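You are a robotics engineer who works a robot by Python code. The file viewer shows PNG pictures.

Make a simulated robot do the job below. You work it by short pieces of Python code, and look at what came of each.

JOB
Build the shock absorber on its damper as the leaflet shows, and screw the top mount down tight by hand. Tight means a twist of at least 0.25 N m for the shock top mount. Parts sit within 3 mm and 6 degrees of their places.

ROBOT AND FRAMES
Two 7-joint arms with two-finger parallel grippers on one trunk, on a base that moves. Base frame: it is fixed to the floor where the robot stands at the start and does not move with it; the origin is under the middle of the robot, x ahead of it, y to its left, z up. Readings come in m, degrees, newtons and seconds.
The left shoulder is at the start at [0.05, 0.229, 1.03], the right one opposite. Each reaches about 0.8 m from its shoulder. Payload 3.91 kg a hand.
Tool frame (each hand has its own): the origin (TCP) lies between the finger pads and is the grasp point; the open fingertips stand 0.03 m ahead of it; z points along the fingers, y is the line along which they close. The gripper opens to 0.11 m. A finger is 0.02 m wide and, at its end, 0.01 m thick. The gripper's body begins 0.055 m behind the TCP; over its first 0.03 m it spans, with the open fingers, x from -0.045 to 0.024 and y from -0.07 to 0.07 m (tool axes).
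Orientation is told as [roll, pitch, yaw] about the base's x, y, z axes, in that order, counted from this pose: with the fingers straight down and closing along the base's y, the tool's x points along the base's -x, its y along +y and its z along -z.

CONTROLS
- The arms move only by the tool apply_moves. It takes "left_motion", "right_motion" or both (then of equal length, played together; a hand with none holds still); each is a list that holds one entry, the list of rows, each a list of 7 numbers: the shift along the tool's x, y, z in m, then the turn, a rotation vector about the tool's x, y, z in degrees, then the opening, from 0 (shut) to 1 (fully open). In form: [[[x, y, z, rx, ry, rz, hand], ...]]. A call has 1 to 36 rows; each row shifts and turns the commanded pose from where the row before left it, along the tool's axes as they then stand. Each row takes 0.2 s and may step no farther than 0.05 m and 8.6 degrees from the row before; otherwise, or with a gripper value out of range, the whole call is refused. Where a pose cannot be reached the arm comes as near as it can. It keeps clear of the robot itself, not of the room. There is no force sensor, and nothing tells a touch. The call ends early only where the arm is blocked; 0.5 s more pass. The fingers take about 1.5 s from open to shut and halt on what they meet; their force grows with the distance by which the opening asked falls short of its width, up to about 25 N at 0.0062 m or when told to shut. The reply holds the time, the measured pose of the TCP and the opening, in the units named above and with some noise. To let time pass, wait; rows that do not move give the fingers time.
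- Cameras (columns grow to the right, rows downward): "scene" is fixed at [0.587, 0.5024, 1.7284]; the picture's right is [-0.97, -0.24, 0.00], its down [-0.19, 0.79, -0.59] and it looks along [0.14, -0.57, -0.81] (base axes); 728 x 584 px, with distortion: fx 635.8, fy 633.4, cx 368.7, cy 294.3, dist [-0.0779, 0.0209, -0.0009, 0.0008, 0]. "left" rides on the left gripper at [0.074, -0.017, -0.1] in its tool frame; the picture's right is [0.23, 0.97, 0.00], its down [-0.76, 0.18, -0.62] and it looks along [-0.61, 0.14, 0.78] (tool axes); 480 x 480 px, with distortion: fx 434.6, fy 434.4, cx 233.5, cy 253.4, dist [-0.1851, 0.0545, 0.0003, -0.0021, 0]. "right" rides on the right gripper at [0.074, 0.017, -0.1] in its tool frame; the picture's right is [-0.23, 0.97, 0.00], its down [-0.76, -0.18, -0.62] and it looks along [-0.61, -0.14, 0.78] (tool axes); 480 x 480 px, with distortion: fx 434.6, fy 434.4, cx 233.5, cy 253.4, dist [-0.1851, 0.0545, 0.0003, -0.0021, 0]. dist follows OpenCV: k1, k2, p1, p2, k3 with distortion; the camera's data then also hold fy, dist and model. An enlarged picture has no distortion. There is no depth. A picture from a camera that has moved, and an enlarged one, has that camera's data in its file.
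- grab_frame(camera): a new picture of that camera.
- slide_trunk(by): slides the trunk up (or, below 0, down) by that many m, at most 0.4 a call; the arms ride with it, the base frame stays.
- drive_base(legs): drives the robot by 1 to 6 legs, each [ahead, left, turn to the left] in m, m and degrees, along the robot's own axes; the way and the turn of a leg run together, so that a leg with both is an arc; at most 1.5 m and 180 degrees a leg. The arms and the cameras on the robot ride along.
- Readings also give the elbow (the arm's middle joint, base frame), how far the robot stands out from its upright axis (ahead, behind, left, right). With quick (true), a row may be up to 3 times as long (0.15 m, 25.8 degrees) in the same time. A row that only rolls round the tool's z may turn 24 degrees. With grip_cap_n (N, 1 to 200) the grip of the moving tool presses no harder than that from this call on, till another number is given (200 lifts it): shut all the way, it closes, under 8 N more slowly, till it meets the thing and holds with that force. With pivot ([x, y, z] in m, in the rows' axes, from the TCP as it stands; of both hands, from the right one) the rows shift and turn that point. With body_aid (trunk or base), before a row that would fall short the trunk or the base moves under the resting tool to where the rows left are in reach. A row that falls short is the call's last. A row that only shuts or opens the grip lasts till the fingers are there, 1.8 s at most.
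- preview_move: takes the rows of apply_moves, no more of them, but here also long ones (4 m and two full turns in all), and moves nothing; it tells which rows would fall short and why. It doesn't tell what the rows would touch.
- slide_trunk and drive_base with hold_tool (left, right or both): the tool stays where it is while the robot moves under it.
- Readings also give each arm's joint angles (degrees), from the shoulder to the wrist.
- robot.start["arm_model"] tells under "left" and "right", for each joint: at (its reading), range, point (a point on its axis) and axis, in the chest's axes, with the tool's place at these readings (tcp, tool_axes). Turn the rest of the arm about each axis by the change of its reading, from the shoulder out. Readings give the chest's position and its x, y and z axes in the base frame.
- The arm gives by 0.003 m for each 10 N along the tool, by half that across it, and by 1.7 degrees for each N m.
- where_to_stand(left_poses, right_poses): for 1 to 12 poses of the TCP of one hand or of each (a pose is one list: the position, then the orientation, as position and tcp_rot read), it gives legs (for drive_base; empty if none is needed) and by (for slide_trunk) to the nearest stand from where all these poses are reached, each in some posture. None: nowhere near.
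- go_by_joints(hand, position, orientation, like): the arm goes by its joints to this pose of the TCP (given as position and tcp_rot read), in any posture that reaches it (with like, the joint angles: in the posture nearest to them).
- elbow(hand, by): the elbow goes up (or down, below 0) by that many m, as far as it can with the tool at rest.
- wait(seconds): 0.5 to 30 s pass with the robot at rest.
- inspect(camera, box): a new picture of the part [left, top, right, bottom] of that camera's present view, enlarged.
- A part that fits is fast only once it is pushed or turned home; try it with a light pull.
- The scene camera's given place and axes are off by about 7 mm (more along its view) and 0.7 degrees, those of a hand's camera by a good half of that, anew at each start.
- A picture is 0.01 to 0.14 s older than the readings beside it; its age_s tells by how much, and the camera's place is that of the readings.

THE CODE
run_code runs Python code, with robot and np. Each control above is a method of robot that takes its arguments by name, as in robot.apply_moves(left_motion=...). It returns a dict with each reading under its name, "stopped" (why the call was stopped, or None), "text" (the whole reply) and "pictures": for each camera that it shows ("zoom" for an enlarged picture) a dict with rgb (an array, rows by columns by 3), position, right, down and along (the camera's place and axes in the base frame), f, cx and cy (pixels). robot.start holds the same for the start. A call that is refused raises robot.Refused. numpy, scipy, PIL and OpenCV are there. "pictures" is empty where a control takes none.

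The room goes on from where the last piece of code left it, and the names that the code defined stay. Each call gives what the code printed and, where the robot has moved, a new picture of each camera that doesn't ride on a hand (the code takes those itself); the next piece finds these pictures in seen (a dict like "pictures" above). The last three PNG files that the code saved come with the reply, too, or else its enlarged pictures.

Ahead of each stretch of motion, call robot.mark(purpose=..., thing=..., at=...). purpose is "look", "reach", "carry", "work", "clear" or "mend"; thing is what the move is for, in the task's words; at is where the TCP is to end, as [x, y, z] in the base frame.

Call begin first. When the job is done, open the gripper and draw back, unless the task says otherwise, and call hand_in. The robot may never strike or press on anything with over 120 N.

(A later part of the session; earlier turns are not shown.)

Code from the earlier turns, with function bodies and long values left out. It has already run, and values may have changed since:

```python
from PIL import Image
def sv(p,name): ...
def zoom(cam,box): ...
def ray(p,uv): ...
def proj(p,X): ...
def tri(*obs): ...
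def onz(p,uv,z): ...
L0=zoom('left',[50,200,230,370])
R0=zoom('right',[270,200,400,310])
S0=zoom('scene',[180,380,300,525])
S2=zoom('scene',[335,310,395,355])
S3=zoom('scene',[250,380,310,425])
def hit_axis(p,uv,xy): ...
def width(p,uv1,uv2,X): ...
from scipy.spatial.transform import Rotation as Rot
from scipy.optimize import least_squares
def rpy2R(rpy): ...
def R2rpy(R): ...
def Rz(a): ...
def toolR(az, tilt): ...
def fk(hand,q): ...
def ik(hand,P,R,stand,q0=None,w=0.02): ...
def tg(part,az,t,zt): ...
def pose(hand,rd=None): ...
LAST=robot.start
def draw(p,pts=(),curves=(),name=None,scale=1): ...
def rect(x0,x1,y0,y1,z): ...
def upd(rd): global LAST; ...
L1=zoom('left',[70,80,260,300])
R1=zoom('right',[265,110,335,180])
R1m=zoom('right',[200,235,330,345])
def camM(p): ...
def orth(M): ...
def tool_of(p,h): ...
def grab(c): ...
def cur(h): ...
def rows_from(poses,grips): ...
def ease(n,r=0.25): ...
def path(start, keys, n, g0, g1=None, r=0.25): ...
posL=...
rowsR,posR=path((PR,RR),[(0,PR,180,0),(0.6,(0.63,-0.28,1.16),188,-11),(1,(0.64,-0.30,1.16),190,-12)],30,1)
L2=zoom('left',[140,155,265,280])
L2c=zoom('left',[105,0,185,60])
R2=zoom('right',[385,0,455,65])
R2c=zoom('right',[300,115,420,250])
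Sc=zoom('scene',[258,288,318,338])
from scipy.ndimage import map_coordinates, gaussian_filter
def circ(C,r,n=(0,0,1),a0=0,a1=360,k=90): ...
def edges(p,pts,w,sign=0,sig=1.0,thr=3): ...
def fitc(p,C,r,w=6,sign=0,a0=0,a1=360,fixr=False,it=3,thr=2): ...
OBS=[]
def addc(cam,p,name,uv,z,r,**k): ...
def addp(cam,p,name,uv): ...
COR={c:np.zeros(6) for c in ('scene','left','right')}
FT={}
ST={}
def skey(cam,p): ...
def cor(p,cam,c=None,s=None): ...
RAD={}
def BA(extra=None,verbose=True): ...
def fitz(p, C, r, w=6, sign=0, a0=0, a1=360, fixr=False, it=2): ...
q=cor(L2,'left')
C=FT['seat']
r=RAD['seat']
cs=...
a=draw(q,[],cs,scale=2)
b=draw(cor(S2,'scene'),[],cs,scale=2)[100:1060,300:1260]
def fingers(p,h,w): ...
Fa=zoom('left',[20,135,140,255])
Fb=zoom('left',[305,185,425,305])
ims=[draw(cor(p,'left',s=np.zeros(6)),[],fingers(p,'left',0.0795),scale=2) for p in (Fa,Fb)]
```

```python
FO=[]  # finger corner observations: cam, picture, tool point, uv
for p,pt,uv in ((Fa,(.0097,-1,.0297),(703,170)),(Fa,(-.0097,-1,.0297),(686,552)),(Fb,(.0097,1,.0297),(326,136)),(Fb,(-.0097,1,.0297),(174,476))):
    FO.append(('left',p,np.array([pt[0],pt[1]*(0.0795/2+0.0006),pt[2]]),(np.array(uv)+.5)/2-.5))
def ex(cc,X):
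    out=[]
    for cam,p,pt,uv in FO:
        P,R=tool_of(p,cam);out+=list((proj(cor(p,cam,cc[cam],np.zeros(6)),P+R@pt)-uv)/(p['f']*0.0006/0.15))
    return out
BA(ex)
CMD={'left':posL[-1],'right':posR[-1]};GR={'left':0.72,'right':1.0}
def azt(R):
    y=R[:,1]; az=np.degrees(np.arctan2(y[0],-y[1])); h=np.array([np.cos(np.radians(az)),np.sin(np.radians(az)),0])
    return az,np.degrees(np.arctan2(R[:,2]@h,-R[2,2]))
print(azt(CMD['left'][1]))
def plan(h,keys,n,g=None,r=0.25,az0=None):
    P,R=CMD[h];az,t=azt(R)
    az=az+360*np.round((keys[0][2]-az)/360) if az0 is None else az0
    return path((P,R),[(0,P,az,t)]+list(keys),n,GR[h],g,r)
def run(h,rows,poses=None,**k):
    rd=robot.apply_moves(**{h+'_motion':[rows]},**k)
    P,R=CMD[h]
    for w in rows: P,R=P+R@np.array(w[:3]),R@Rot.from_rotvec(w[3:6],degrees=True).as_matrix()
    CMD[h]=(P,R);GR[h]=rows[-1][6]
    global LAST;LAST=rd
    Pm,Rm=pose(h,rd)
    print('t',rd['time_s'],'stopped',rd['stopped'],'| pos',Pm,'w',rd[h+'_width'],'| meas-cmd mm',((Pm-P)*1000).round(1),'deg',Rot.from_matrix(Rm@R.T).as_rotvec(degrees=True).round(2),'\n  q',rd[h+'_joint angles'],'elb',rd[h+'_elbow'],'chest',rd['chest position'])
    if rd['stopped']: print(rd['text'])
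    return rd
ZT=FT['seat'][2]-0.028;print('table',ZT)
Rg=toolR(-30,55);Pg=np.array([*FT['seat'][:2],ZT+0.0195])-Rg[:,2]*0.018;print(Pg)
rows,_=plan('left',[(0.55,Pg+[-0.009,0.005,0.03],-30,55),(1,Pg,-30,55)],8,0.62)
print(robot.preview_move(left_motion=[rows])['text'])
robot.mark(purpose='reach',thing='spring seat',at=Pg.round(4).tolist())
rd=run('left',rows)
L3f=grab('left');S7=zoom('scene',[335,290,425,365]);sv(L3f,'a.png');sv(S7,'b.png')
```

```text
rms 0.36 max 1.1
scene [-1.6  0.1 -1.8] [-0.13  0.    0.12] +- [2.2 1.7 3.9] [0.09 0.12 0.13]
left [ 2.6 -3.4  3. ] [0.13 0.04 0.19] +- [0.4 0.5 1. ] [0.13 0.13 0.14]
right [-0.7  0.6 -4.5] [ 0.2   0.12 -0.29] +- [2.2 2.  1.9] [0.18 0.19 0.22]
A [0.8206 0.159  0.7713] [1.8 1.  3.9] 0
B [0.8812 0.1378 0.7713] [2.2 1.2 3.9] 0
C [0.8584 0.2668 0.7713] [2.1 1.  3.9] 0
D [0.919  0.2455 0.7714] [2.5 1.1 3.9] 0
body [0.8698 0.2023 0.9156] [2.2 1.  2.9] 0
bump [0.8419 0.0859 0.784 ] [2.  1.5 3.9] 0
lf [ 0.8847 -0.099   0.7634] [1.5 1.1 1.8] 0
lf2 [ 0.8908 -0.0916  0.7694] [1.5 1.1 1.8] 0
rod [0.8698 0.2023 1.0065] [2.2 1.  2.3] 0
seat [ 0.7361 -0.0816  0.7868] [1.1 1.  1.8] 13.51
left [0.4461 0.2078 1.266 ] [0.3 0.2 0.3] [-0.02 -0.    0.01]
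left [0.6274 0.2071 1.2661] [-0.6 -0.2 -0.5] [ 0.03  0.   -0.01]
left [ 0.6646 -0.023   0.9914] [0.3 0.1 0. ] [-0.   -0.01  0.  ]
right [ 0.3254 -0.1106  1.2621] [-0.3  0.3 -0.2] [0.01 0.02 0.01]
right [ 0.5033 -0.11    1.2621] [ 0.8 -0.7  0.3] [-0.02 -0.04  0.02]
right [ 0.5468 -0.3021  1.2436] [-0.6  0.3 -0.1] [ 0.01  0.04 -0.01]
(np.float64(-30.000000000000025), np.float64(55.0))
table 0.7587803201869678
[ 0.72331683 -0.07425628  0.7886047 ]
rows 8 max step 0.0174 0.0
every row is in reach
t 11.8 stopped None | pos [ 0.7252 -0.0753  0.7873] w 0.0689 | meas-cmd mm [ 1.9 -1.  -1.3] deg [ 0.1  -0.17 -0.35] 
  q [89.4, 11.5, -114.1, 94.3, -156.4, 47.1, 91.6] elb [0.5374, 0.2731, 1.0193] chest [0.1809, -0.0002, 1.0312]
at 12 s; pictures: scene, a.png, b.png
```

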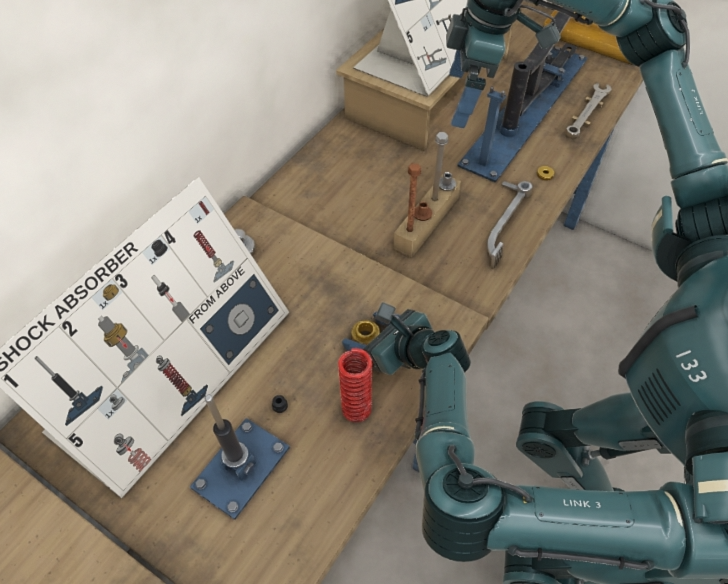

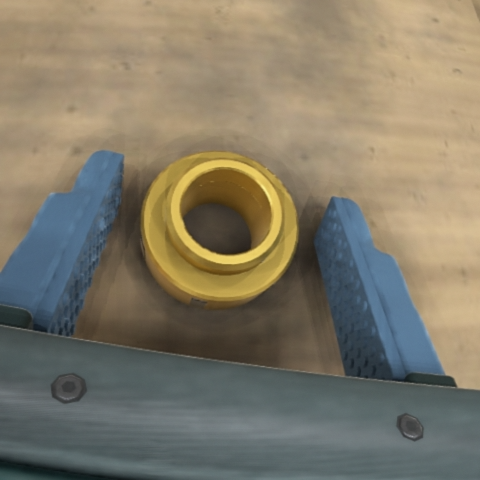

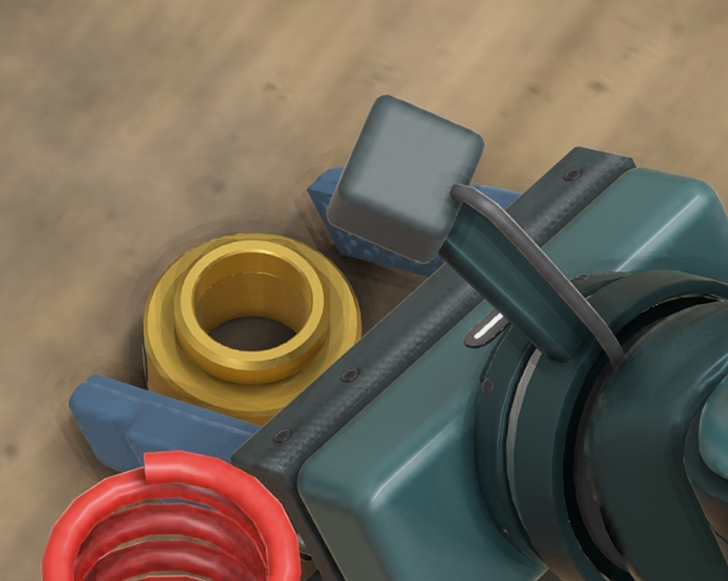

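```python
def fit3(p,C,circles,n=(0,0,1),freen=False,w=6,it=3,thr=1.5):
    # circles: list of (dz along the axis from C, r, a0, a1, sign); fits C (and the axis n)
    C=np.array(C,float);n=np.array(n,float)
    for k in range(it):
        E=[]
        for dz,r,a0,a1,sg in circles:
            e=edges(p,circ(C+n*dz,r,n,a0,a1,k=max(20,int((a1-a0)/4))),w if k==0 else max(2.5,w/2),sg,thr=thr)
            if len(e): E.append((dz,r,np.array([ray(p,u)[1] for u in e])))
        o_=np.array(p['position'])
        def f(v):
            nn=np.array([v[3],v[4],1.]) if freen else n.copy();nn/=np.linalg.norm(nn);out=[]
            for dz,r,D in E:
                c=v[:3]+nn*dz;Q=o_+D*(((c-o_)@nn)/(D@nn))[:,None];out.append((np.linalg.norm(Q-c,axis=1)-r)*1000)
            return np.concatenate(out)
        o=least_squares(f,np.r_[C,n[:2]/n[2]],loss='cauchy',f_scale=.08,x_scale=.001);C=o.x[:3]
        if freen: n=np.array([o.x[3],o.x[4],1.]);n/=np.linalg.norm(n)
    return C,n,round(float(np.median(abs(o.fun))),3),len(o.fun)
Z0=np.zeros(6)
def intool(p,h,X):
    P,R=tool_of(p,h);return R.T@(np.array(X)-P)
L3=zoom('left',[130,140,310,320]);q=cor(L3,'left')
C,r=addc('left',L3,'seat',proj(q,FT['seat']),0.787,0.0135,sign=1,w=12)
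C,n,res,k=fit3(q,FT['seat'],[(0,.0135,0,360,1)],w=12);print(C.round(4),res,k,'tool',intool(L3,'left',C).round(4),'axis pt',intool(L3,'left',C-[0,0,.0085]).round(4))
robot.mark(purpose='reach',thing='spring seat',at=Pg.round(4).tolist())
rd=run('left',[[0,0,0,0,0,0,0.0]])
L4=zoom('left',[130,140,310,320]);q=cor(L4,'left')
C,n,res,k=fit3(q,C,[(0,.0135,0,360,1)],w=14);print(C.round(4),res,k,'tool',intool(L4,'left',C).round(4))
cs=[circ(C,.0135),(circ(C-[0,0,.028],.0135),(0,0,255)),(circ(C-[0,0,.028],.025),(0,0,255)),(circ(C-[0,0,.009],.025),(255,0,255))]
draw(q,[],cs,'a.png',2)
```

```text
seat left [ 0.733 -0.079  0.787] 13.81 0.067 90 [259.1 192.4]
[ 0.7344 -0.0819  0.7915] 0.027 90 tool [ 0.0101 -0.0013  0.0081] axis pt [ 0.0031 -0.0013  0.013 ]
t 12.9 stopped None | pos [ 0.7229 -0.0764  0.7876] w 0.0489 | meas-cmd mm [-0.4 -2.1 -1. ] deg [ 0.15 -0.2  -0.27] 
  q [89.5, 11.5, -114.1, 94.3, -156.3, 47.2, 91.5] elb [0.5372, 0.2702, 1.0198] chest [0.1809, -0.0003, 1.0312]
[ 0.733  -0.0821  0.7915] 0.028 90 tool [ 0.0093 -0.0005  0.0081]
at 13 s; pictures: scene, a.png
```

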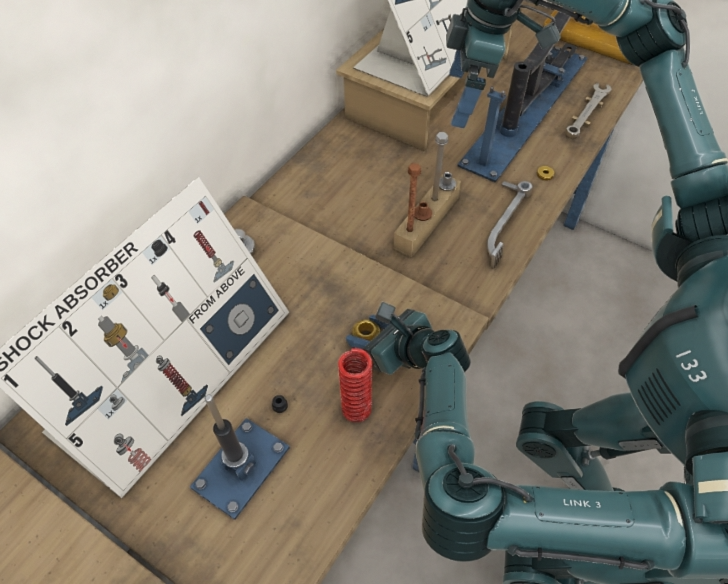

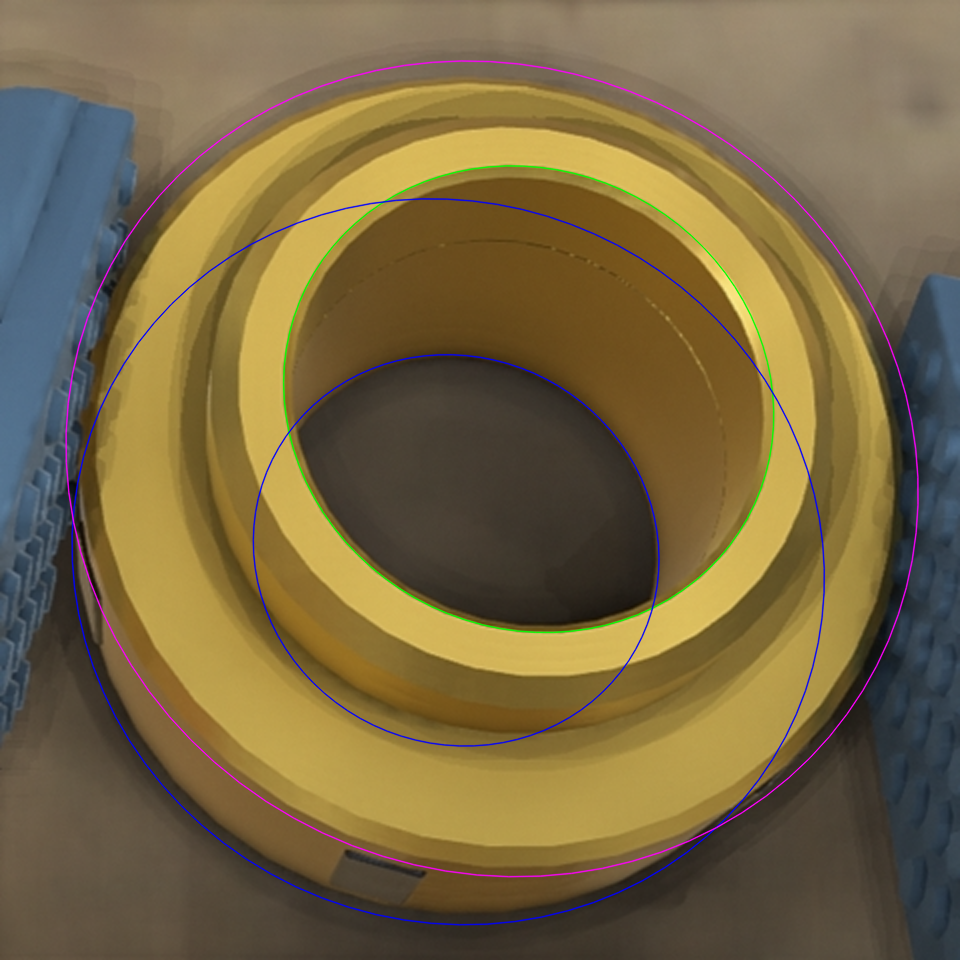

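```python
o=OBS.pop()
C,r,res,k=fitc(q,onz(q,(264,199),0.7868),0.014,sign=1);print('chamfer',C.round(4),r,res)
for r0,dz,sg,a0,a1 in ((.0166,0,-1,0,360),(.024,-.008,-1,0,360),(.025,-.009,-1,-90,20),(.025,-.028,-1,110,190),(.0135,-.028,1,-80,20),(.0135,-.008,0,-80,20)):
    print(r0,dz,fitc(q,C+[0,0,dz],r0,sign=sg,a0=a0,a1=a1,w=4) if a1-a0>200 else fitz(q,C+[0,0,dz],r0,sign=sg,a0=a0,a1=a1,w=5,fixr=True))
cs=[circ(C,r),(circ(C-[0,0,.028],.0135),(0,0,255)),(circ(C-[0,0,.028],.025),(0,0,255)),(circ(C-[0,0,.009],.025),(255,0,255)),(circ(C-[0,0,.008],.0135),(255,0,0))]
draw(q,[],cs,'a.png',2);print(intool(L4,'left',C))
```

```text
chamfer [ 0.7341 -0.0834  0.7868] 0.01368599134390816 0.064
0.0166 0 (array([ 0.73440951, -0.08361758,  0.7868    ]), np.float64(0.016536073229771082), 0.003, 90)
0.024 -0.008 (array([ 0.73407677, -0.08330511,  0.7788    ]), np.float64(0.024124145781846077), 0.03, 90)
0.025 -0.009 (array([ 0.73406299, -0.08335076,  0.77718005]), 0.025, 0.07, 90)
0.025 -0.028 (array([ 0.73406299, -0.08335076,  0.75913835]), 0.025, 0.033, 90)
0.0135 -0.028 (array([ 0.73406299, -0.08335076,  0.75989995]), 0.0135, 0.039, 90)
0.0135 -0.008 (array([ 0.73406299, -0.08335076,  0.77895971]), 0.0135, 0.071, 83)
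[6.34755321e-03 6.88405698e-05 1.20635428e-02]
at 13 s; pictures: a.png
```

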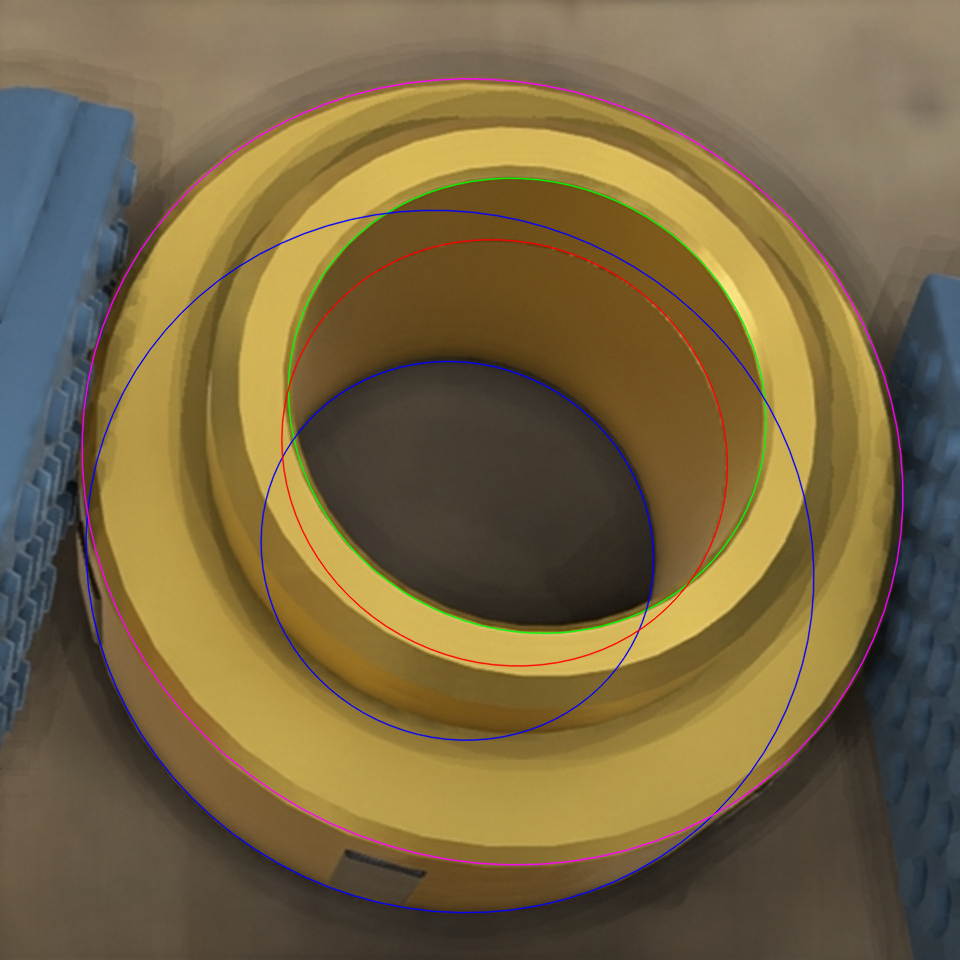

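```python
def seatm(az):
    return [(0,.0165,0,360,-1),(-.008,.0241,0,360,-1),(-.0277,.025,az+140,az+220,-1),(-.027,.0135,az-50,az+50,1)]
C,n,res,k=fit3(q,C,seatm(-30),freen=True,w=4);print(C.round(4),n.round(4),res,k)
HT=intool(L4,'left',C);print(HT)
def tcp_for(X,az,t): return np.array(X)-toolR(az,t)@HT
AX=FT['rod'][:2].copy()
keys=[(0.3,tcp_for((0.741,-0.075,0.915),-30,55),-30,55),(0.62,tcp_for((0.785,0.04,1.04),-20,55),-20,55),(0.88,tcp_for((0.86,0.183,1.062),-7,55),-7,55),(1,tcp_for((*AX,1.05),-5,55),-5,55)]
rows,ps=plan('left',keys,22)
print(robot.preview_move(left_motion=[rows])['text'])
robot.mark(purpose='carry',thing='spring seat',at=keys[-1][1].round(4).tolist())
rd=run('left',rows)
L5f=grab('left');L5=zoom('left',[130,140,310,320]);S8=zoom('scene',[170,355,270,475]);sv(L5f,'a.png');sv(S8,'b.png')
```

```text
[ 0.7342 -0.0834  0.7873] [ 0.0083 -0.0094  0.9999] 0.061 225
[6.86428579e-03 5.47008430e-05 1.19508075e-02]
rows 22 max step 0.0407 3.27
every row is in reach
t 18.1 stopped None | pos [0.8558 0.2021 1.0513] w 0.0489 | meas-cmd mm [-0.3 -1.4  0.1] deg [ 0.06 -0.01 -0.42] 
  q [117.7, 37.2, -109.3, 81.7, -107.2, 49.6, 50.1] elb [0.4618, 0.4024, 1.1429] chest [0.1796, -0.0001, 1.0296]
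at 18 s; pictures: scene, a.png, b.png
```

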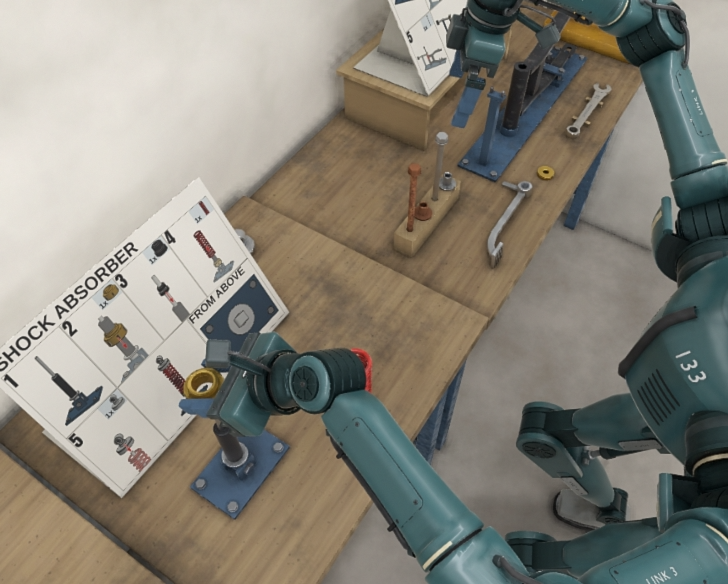

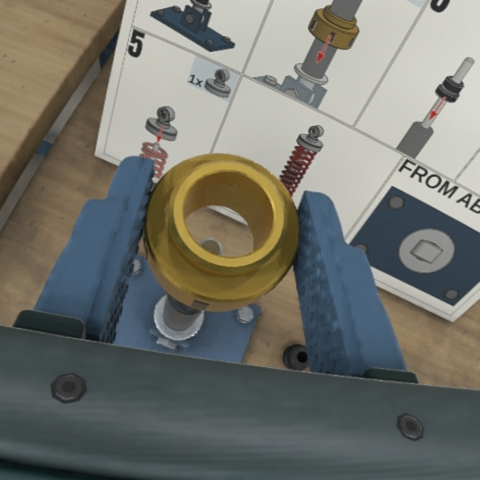

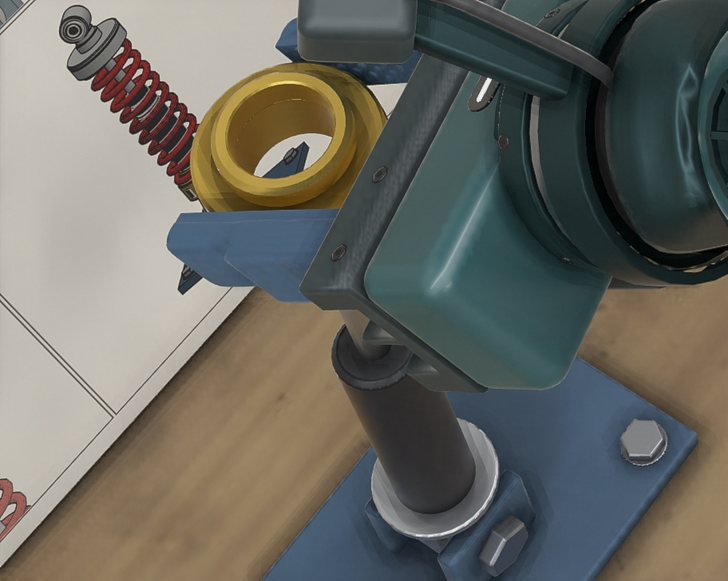

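```python
L5b=zoom('left',[125,225,325,385]);L5c=zoom('left',[410,275,480,335])
Pt,Rt=tool_of(L5,'left');q=cor(L5,'left')
C,n,res,k=fit3(q,Pt+Rt@HT,seatm(-5),freen=True,w=6);print(C.round(4),n.round(4),res,k,intool(L5,'left',C).round(4))
qs=cor(S8,'scene');Cs,r,res,k=fitc(qs,C,.0165,sign=-1,w=7);print('scene',Cs.round(4),r,res)
def rod_lines(xy=None):
    xy=FT['rod'][:2] if xy is None else xy
    return [(circ([*xy,FT['rod'][2]],.004),(255,0,0)),(circ([*xy,FT['body'][2]],.0125),(255,0,0)),(circ([*xy,FT['body'][2]-.1],.02),(255,0,0))]
a=draw(cor(L5b,'left'),[FT[n] for n in ('A','B','C','D','bump','rod')],rod_lines(),scale=2)
b=draw(cor(L5c,'left'),[FT['lf'],FT['lf2']],[],scale=2)
Image.fromarray(np.hstack([a,b])).save('a.png')
draw(qs,[],[circ(Cs,r)]+rod_lines(),'b.png',2);0
```

```text
[0.8679 0.2006 1.0491] [0.0186 0.0011 0.9998] 0.056 187 [0.007  0.     0.0119]
scene [0.8692 0.2015 1.0491] 0.016413126589696694 0.012
at 18 s; pictures: a.png, b.png
```

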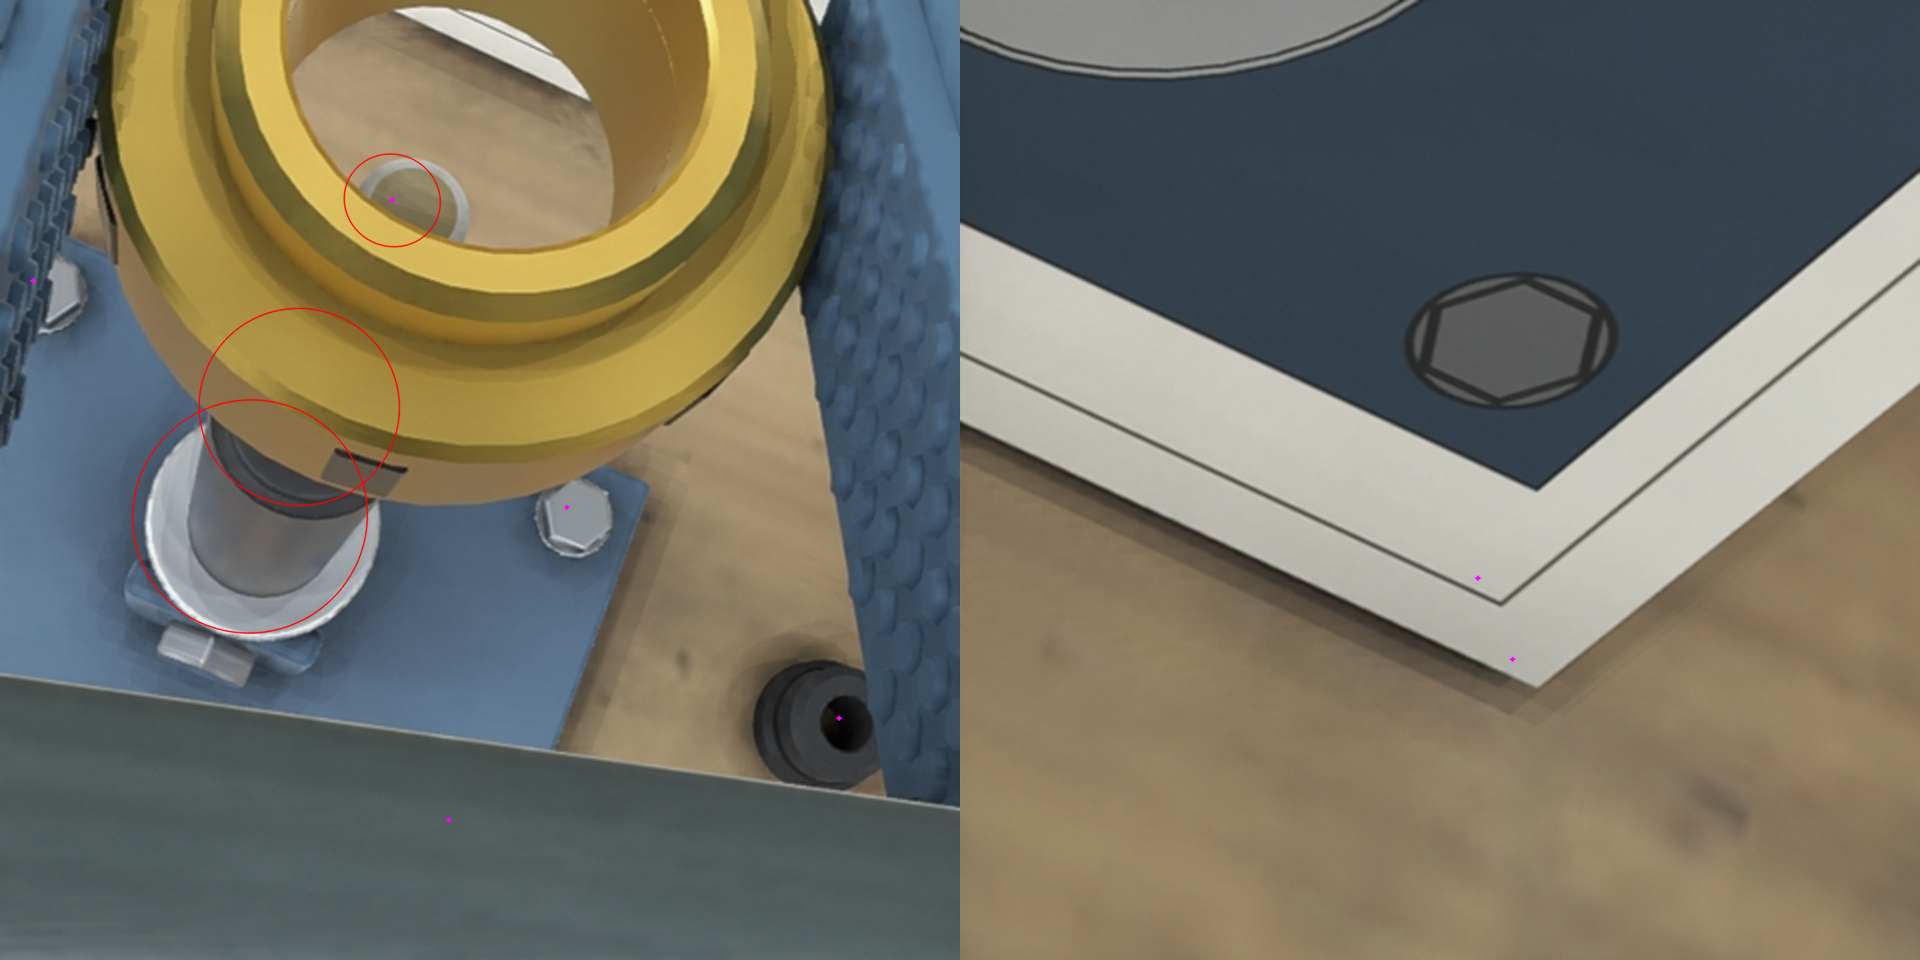

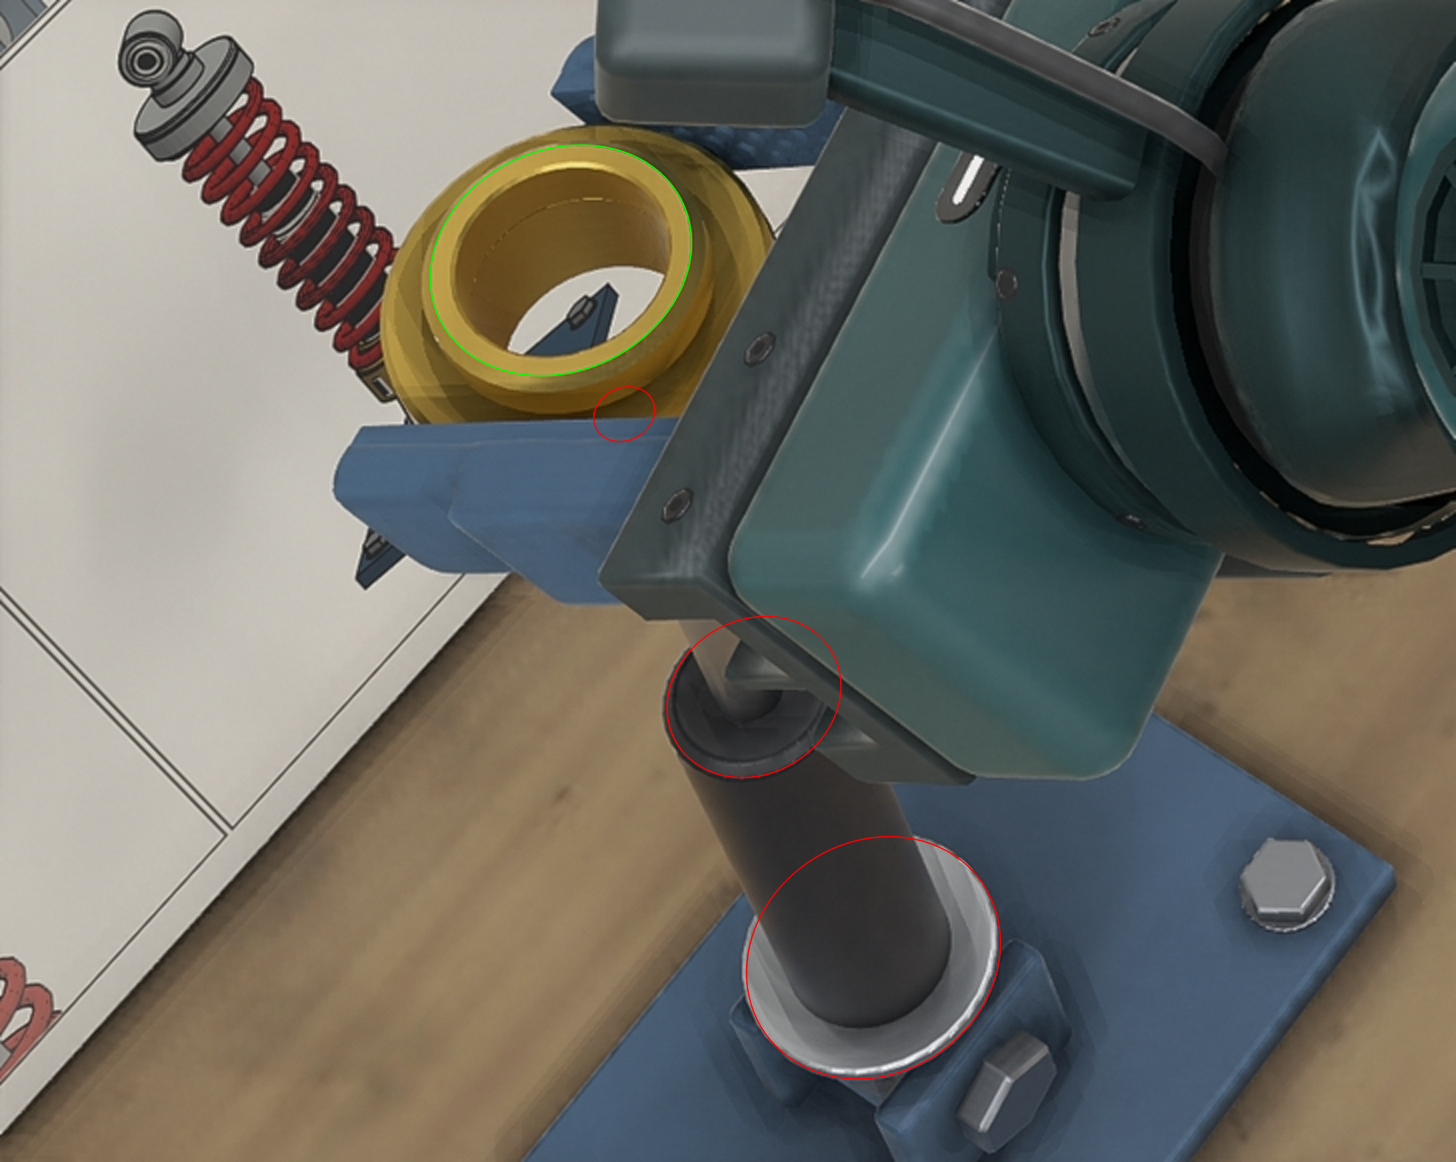

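```python
h2=lambda uv:(np.array(uv,float)+.5)/2-.5
addp('left',L5b,'B',h2((577,515)));addp('left',L5b,'bump',h2((846,723)));addp('left',L5c,'lf',h2((577,688)));addp('left',L5c,'lf2',h2((541,603)))
def addcc(cam,p,name,C,r,rad=True,**k):
    q=cor(p,cam);C,r,res,n=fitc(q,C,r,**k)
    OBS.append((cam,p,name,proj(q,C),r/np.linalg.norm(C-q['position']) if rad else None));print(name,cam,C.round(4),round(r*1000,2),res,n)
    return C,r
addcc('left',L5,'seat5',C,.0165,sign=-1,w=4);addcc('scene',S8,'seat5',Cs,.0165,sign=-1,w=4)
addcc('left',L4,'seat4',[0.7344,-0.0836,0.7868],.0165,sign=-1,w=4);OBS.pop()
addcc('left',L5b,'rod',onz(cor(L5b,'left'),h2((411,212)),FT['rod'][2]),.004,rad=False,sign=1,w=3,a0=-100,a1=50,fixr=True)
FT['seat5']=C
BA(ex)
```

```text
seat5 left [0.8679 0.2006 1.0491] 16.44 0.026 90
seat5 scene [0.8692 0.2015 1.0491] 16.41 0.06 90
seat4 left [ 0.7344 -0.0836  0.7868] 16.54 0.002 90
rod left [0.8687 0.2007 1.0065] 4.0 0.044 90
rms 0.4 max 1.3
scene [-1.8 -0.4 -1.6] [-0.15  0.06  0.19] +- [1.6 1.4 2.7] [0.07 0.09 0.11]
left [ 2.7 -3.2  2.9] [ 0.2  -0.05  0.26] +- [0.3 0.4 1. ] [0.08 0.07 0.11]
right [-0.5  0.4 -5.1] [ 0.2   0.13 -0.23] +- [2.2 2.  1.8] [0.17 0.19 0.21]
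A [0.8207 0.1579 0.7695] [1.  0.7 2.4] 0
B [0.8813 0.1365 0.7695] [1.2 0.7 2.4] 0
C [0.8588 0.2659 0.7695] [1.2 0.7 2.4] 0
D [0.9194 0.2444 0.7695] [1.4 0.7 2.4] 0
body [0.8701 0.2012 0.9143] [1.2 0.7 1.9] 0
bump [0.8423 0.0844 0.7814] [1.1 0.9 2.4] 0
lf [ 0.8834 -0.0986  0.7649] [1.1 1.  1.6] 0
lf2 [ 0.8897 -0.0913  0.7707] [1.1 1.  1.6] 0
rod [0.8701 0.2012 1.0055] [1.2 0.7 1.6] 0
seat [ 0.7352 -0.0812  0.788 ] [0.9 0.9 1.7] 13.48
seat5 [0.8687 0.2012 1.0498] [1.2 0.7 1.6] 16.39
left [0.4461 0.2078 1.266 ] [0.2 0.1 0.1] [-0.01  0.01 -0.  ]
left [0.6274 0.2071 1.2661] [-0.4 -0.7 -0.9] [ 0.03 -0.   -0.02]
left [ 0.6646 -0.023   0.9914] [-0.4  0.2  0.3] [-0.   -0.01 -0.01]
left [0.8166 0.223  1.1681] [0.9 0.5 0.3] [ 0.01 -0.01  0.03]
right [ 0.3254 -0.1106  1.2621] [-0.3  0.3 -0.1] [0.01 0.02 0.01]
right [ 0.5033 -0.11    1.2621] [ 0.7 -0.8  0.3] [-0.03 -0.04  0.01]
right [ 0.5468 -0.3021  1.2436] [-0.6  0.4 -0.1] [ 0.01  0.04 -0.01]
at 18 s; pictures: none, as the robot has not moved
```

```python
def shift(h,d,n,g=None,r=0.3,**k):
    P,R=CMD[h];S=ease(n,r);g=GR[h] if g is None else g
    poses=[(P+np.array(d)*s,R) for s in S]
    return run(h,rows_from(poses,GR[h]+(g-GR[h])*S[1:]),**k)
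d=np.r_[FT['rod'][:2]-FT['seat5'][:2],-0.1025]
robot.mark(purpose='carry',thing='spring seat',at=(CMD['left'][0]+d).round(4).tolist())
rd=shift('left',d,8)
L6f=grab('left');L6=zoom('left',[130,140,310,320]);S9=zoom('scene',[185,385,255,455])
Pt,Rt=tool_of(L6,'left');q=cor(L6,'left')
C,n,res,k=fit3(q,Pt+Rt@HT,seatm(-5)[:3],freen=True,w=6);print(C.round(4),n.round(4),res,k,intool(L6,'left',C).round(4))
qs=cor(S9,'scene');Cs,r,res,k=fitc(qs,C,.0165,sign=-1,w=10);print('scene',Cs.round(4),r,res)
sv(L6f,'a.png');draw(q,[],[circ(C,.0165)]+rod_lines(),'b.png',2);draw(qs,[],[circ(Cs,r)]+rod_lines(),'c.png',1);0
```

```text
t 20.1 stopped None | pos [0.8573 0.2014 0.9484] w 0.0489 | meas-cmd mm [-0.2 -2.1 -0.3] deg [-0.11  0.01 -0.16] 
  q [108.6, 38.5, -113.1, 86.4, -123.1, 43.3, 64.2] elb [0.4745, 0.4083, 1.1026] chest [0.1797, -0.0001, 1.0299]
[0.8695 0.1994 0.9467] [ 0.0181 -0.0048  0.9998] 0.056 156 [0.0069 0.     0.0119]
scene [0.8703 0.2011 0.9467] 0.016375622626073085 0.04
at 20 s; pictures: scene, a.png, b.png, c.png
```

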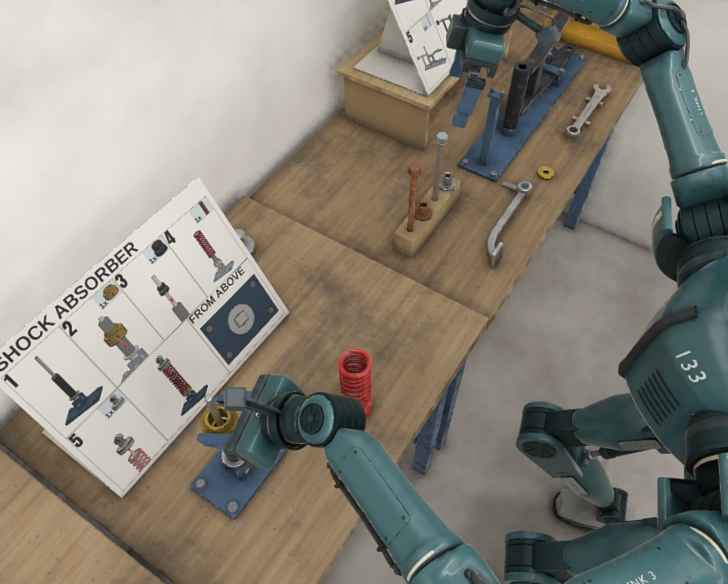

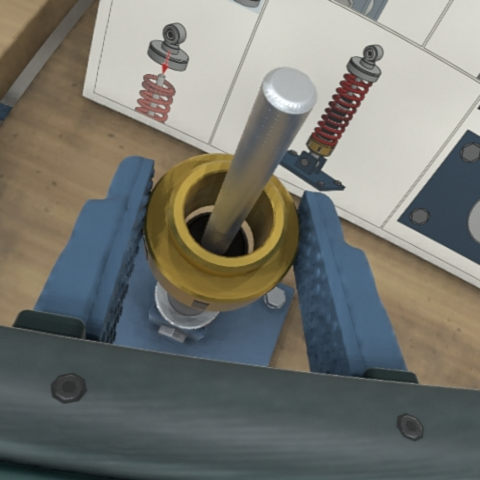

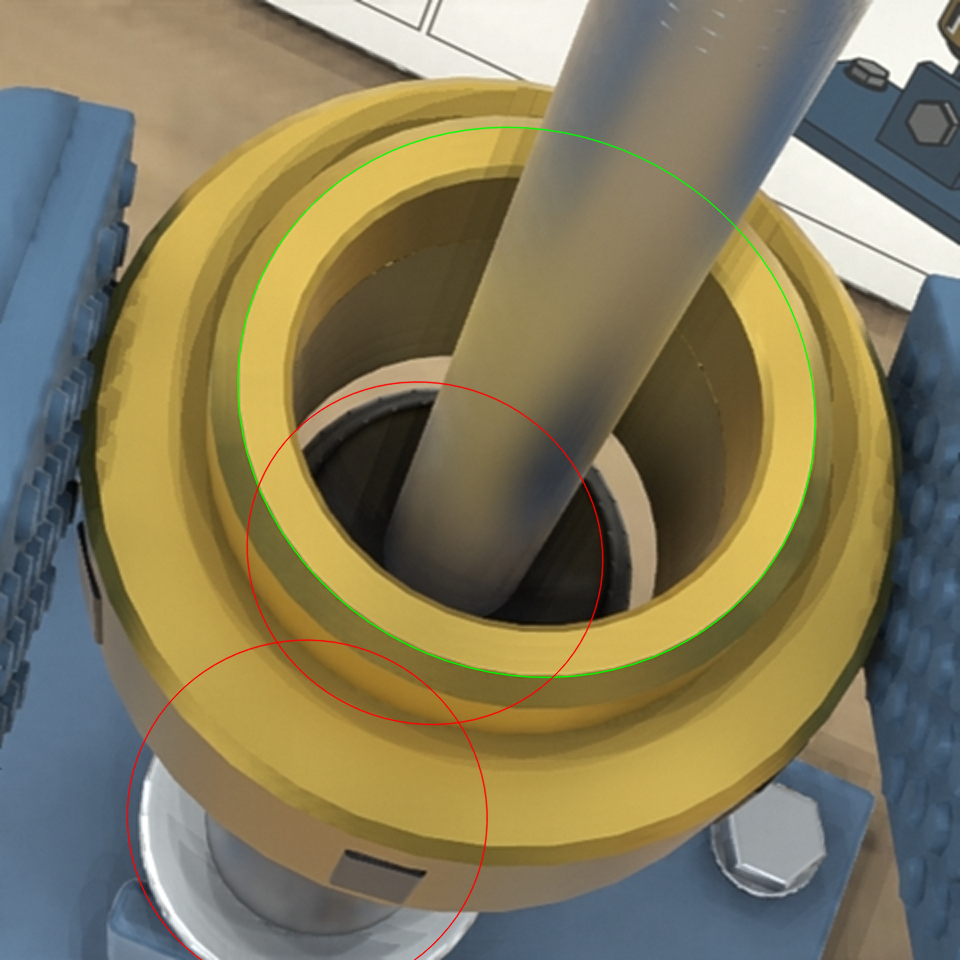

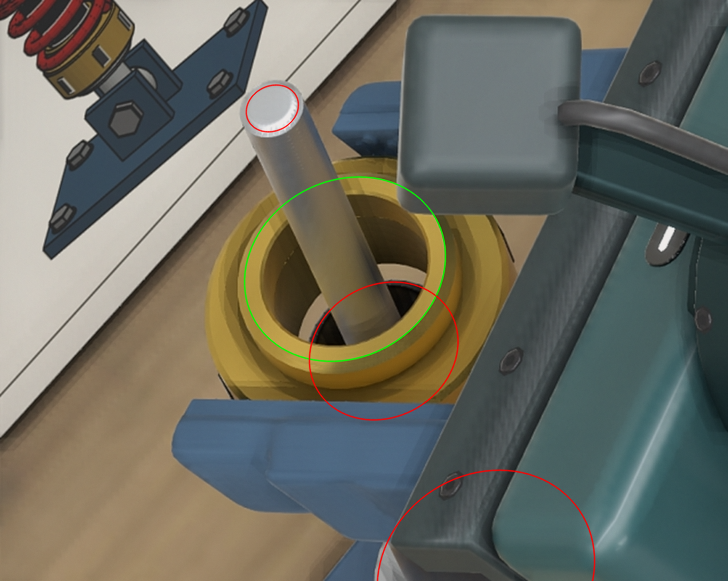

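```python
L6r=zoom('left',[245,50,335,140]);qr=cor(L6r,'left')
Cr,rr_,res,k=fitc(qr,onz(qr,proj(qr,onz(cor(L6f,'left'),(290,88),1.005)),1.005),.004,sign=0,w=8);print('rod tip',Cr.round(4),rr_,res)
Cb,rb,res,k=fitc(q,[0.8695,0.1996,0.9143],.0125,sign=1,w=8,a0=-100,a1=30);print('body',Cb.round(4),rb,res)
Cb,rb,res,k=fitc(q,[0.8695,0.1996,0.9137],.0125,sign=1,w=8,a0=-100,a1=30,fixr=True);print('body',Cb.round(4),rb,res)
Ct,rt,res,k=fitc(qs,FT['rod'],.004,sign=0,w=3);print('scene tip',Ct.round(4),rt,res)
a=draw(qr,[Cr],[circ(Cr,rr_),(circ(Cr-[0,0,.001],.005),(255,0,0))],scale=2);b=draw(q,[],[circ(Cb,rb)],scale=2)
Image.fromarray(np.hstack([a,b])).save('a.png')
```

```text
rod tip [0.8703 0.1993 1.005 ] 0.004062749305960475 0.073
body [0.8692 0.1996 0.9143] 0.012977244489112307 0.035
body [0.87   0.1992 0.9137] 0.0125 0.108
scene tip [0.8705 0.2009 1.0055] 0.0038577381560841065 0.048
at 20 s; pictures: a.png
```

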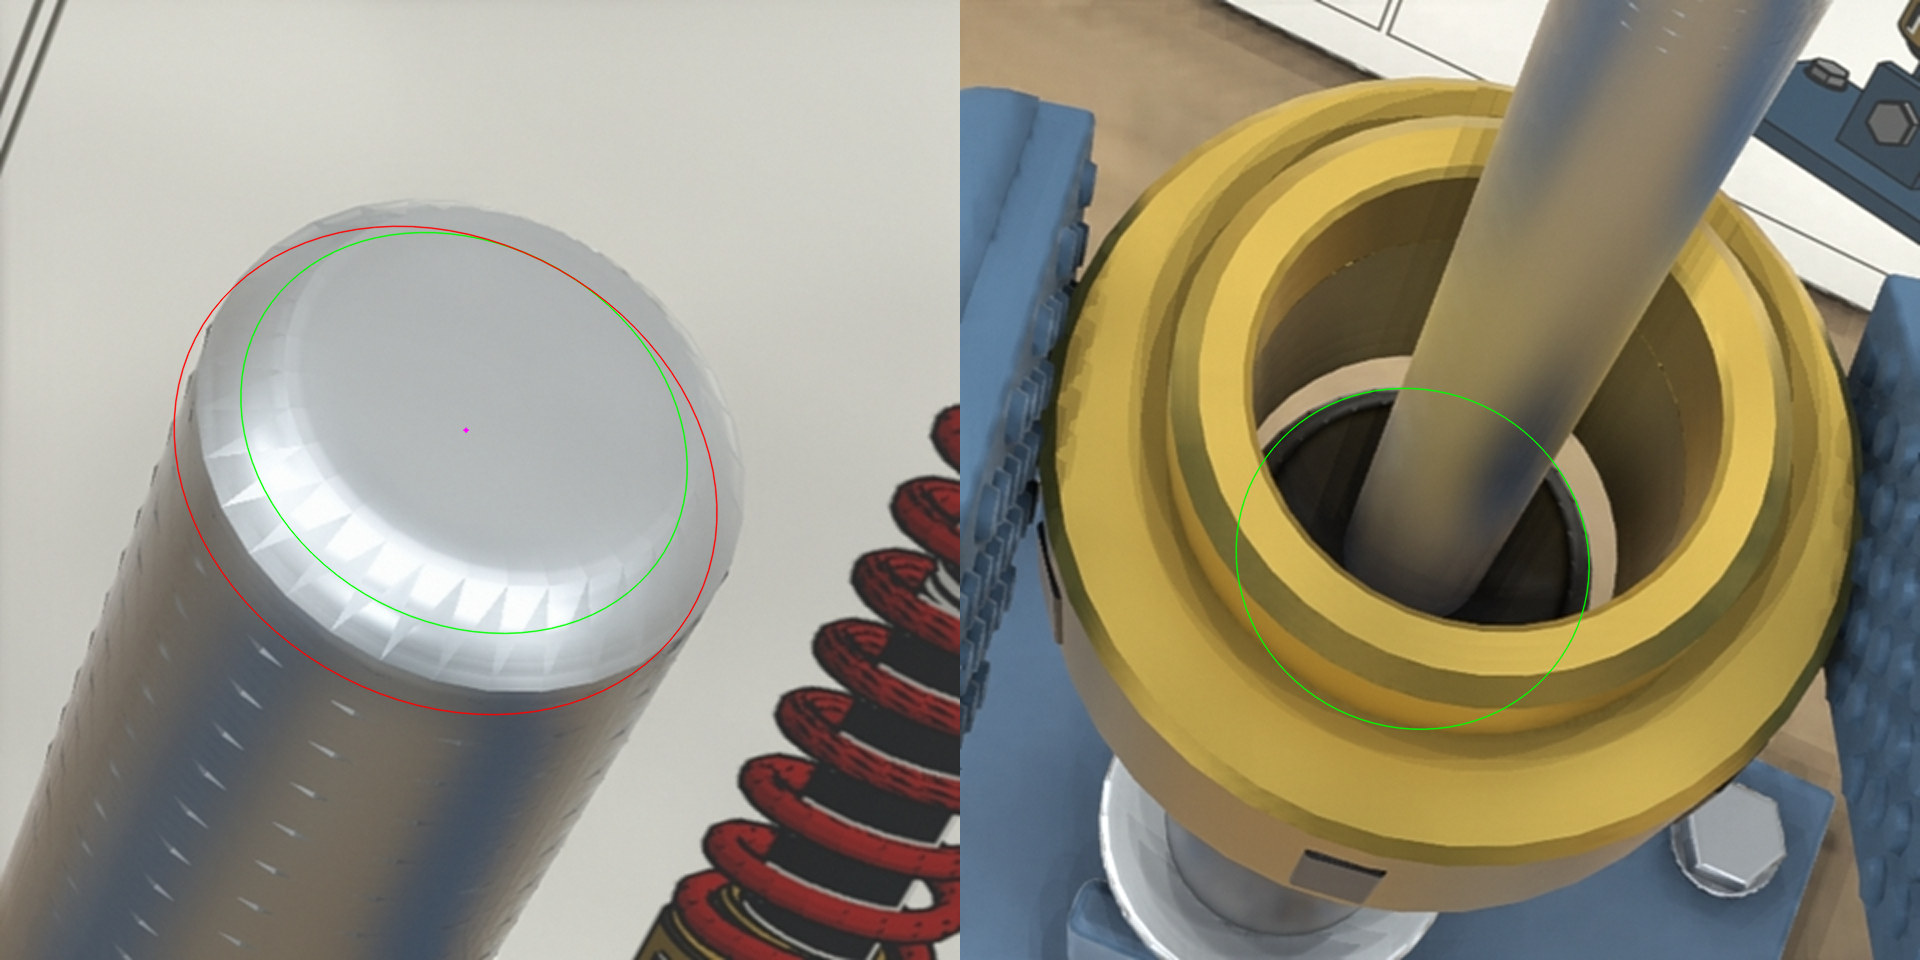

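```python
qs0=cor(S0,'scene');Cf,rf,res,k=fitz(cor(S8,'scene'),[*FT['body'][:2],0.816],.013,sign=1,a0=70,a1=190,w=8,fixr=True);print('flange top',Cf,res)
ZF=Cf[2]
def seat_now(az):
    p=zoom('left',[130,140,310,320]);Pt,Rt=tool_of(p,'left');q=cor(p,'left')
    C,n,res,k=fit3(q,Pt+Rt@HT,seatm(az)[:3],freen=True,w=6);print('seat',C.round(4),n.round(3),res,k,intool(p,'left',C).round(4));return p,C
tot=0.9470-0.0277-ZF
robot.mark(purpose='carry',thing='spring seat',at=(CMD['left'][0]-[0,0,tot]).round(4).tolist())
rd=shift('left',[0,0,-0.018],4)
p,C=seat_now(-5)
ok=np.linalg.norm(intool(p,'left',C)-HT)<0.001 and abs(rd['left_position'][2]-CMD['left'][0][2])<0.003
print(ok,tot)
if ok:
    rd=shift('left',[0,0,-(tot-0.018)],9);p,C=seat_now(-5)
sv(grab('left'),'a.png');sv(zoom('scene',[190,400,290,490]),'b.png')
```

```text
flange top [0.87009656 0.201162   0.81697173] 0.091
t 21.3 stopped None | pos [0.8577 0.2026 0.9282] w 0.0489 | meas-cmd mm [ 0.2 -0.9 -2.5] deg [-0.06  0.    0.02] 
  q [106.8, 38.4, -114.1, 86.8, -126.5, 42.0, 67.3] elb [0.479, 0.4039, 1.0973] chest [0.18, -0.0002, 1.0318]
seat [0.8689 0.2006 0.9279] [ 0.016 -0.005  1.   ] 0.057 161 [0.0069 0.     0.0119]
True 0.10232827067662054
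t 23.5 stopped None | pos [0.8565 0.2023 0.8449] w 0.0489 | meas-cmd mm [-1.  -1.2 -1.5] deg [-0.06  0.01 -0.18] 
  q [96.3, 37.6, -113.8, 84.9, -140.7, 38.7, 76.9] elb [0.488, 0.4024, 1.0518] chest [0.1797, -0.0003, 1.0314]
seat [0.8702 0.2004 0.8444] [ 0.017 -0.004  1.   ] 0.035 127 [0.0067 0.     0.0121]
at 24 s; pictures: scene, a.png, b.png
```

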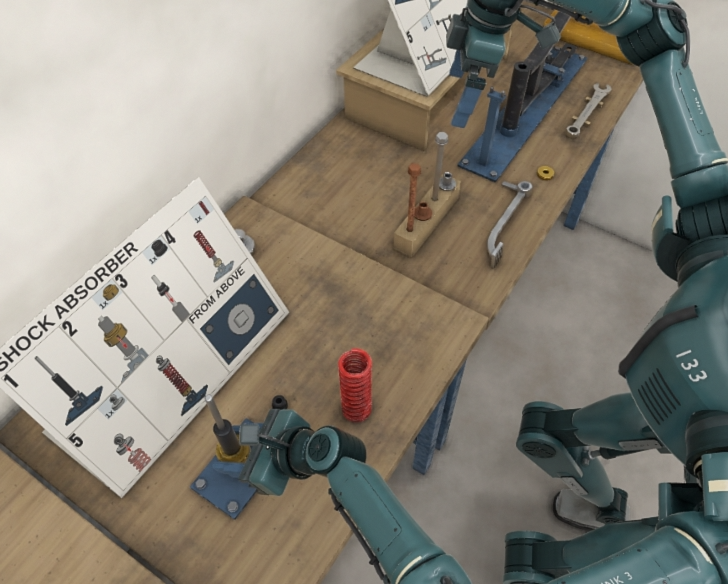

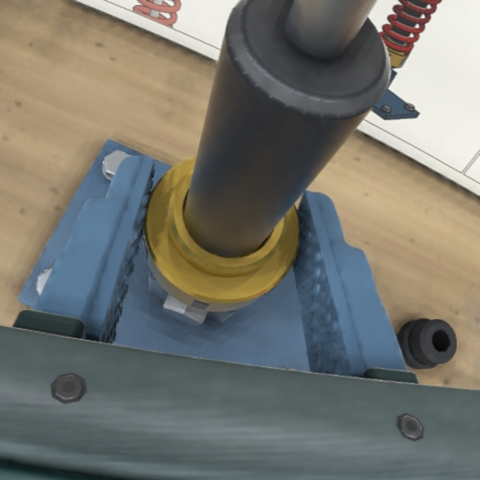

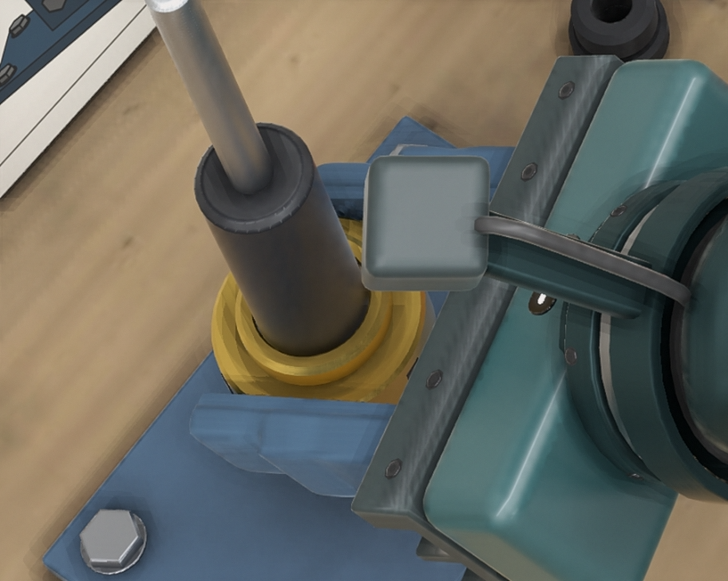

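```python
S10=zoom('scene',[205,425,265,475]);qs=cor(S10,'scene')
print(fitz(qs,[*FT['body'][:2],0.8447],.0165,sign=-1,a0=20,a1=170,w=6,fixr=True))
L7=zoom('left',[388,305,468,385]);q=cor(L7,'left')
B=FT['bump'];qb=cor(S3,'scene')
Cb,r,res,k=fitc(qb,B,.0053,sign=1,w=5);print(Cb,r,res)
Cl,r2,res,k=fitc(q,B,.0053,sign=1,w=12);print(Cl,r2,res)
def bm(C): return [circ(C,r),(circ(C,.0095),(255,255,0)),(circ(C-[0,0,.002],.0115),(255,0,0)),(circ(C-[0,0,.009],.0115),(255,0,0)),(circ(C-[0,0,.014],.013),(0,128,255)),(circ(C-[0,0,.0215],.013),(0,128,255))]
def br(p,g=0.55):
    q=dict(p);q['rgb']=(255*(p['rgb']/255.)**g).astype(np.uint8);return q
a=draw(br(q),[],bm(Cl),scale=2);b=draw(br(qb),[],bm(Cb),scale=2)[100:1060,250:1210]
Image.fromarray(np.vstack([np.hstack([a,b]),np.hstack([draw(br(q),scale=2),draw(br(qb),scale=2)[100:1060,250:1210]])])[::1]).resize((1440,1440)).save('a.png')
```

```text
(array([0.87009656, 0.201162  , 0.84485852]), 0.0165, 0.056, 54)
[0.84225028 0.08484668 0.7814446 ] 0.005287767280121416 0.035
[0.84235708 0.08425336 0.7814446 ] 0.005242923724683228 0.001
at 24 s; pictures: a.png
```

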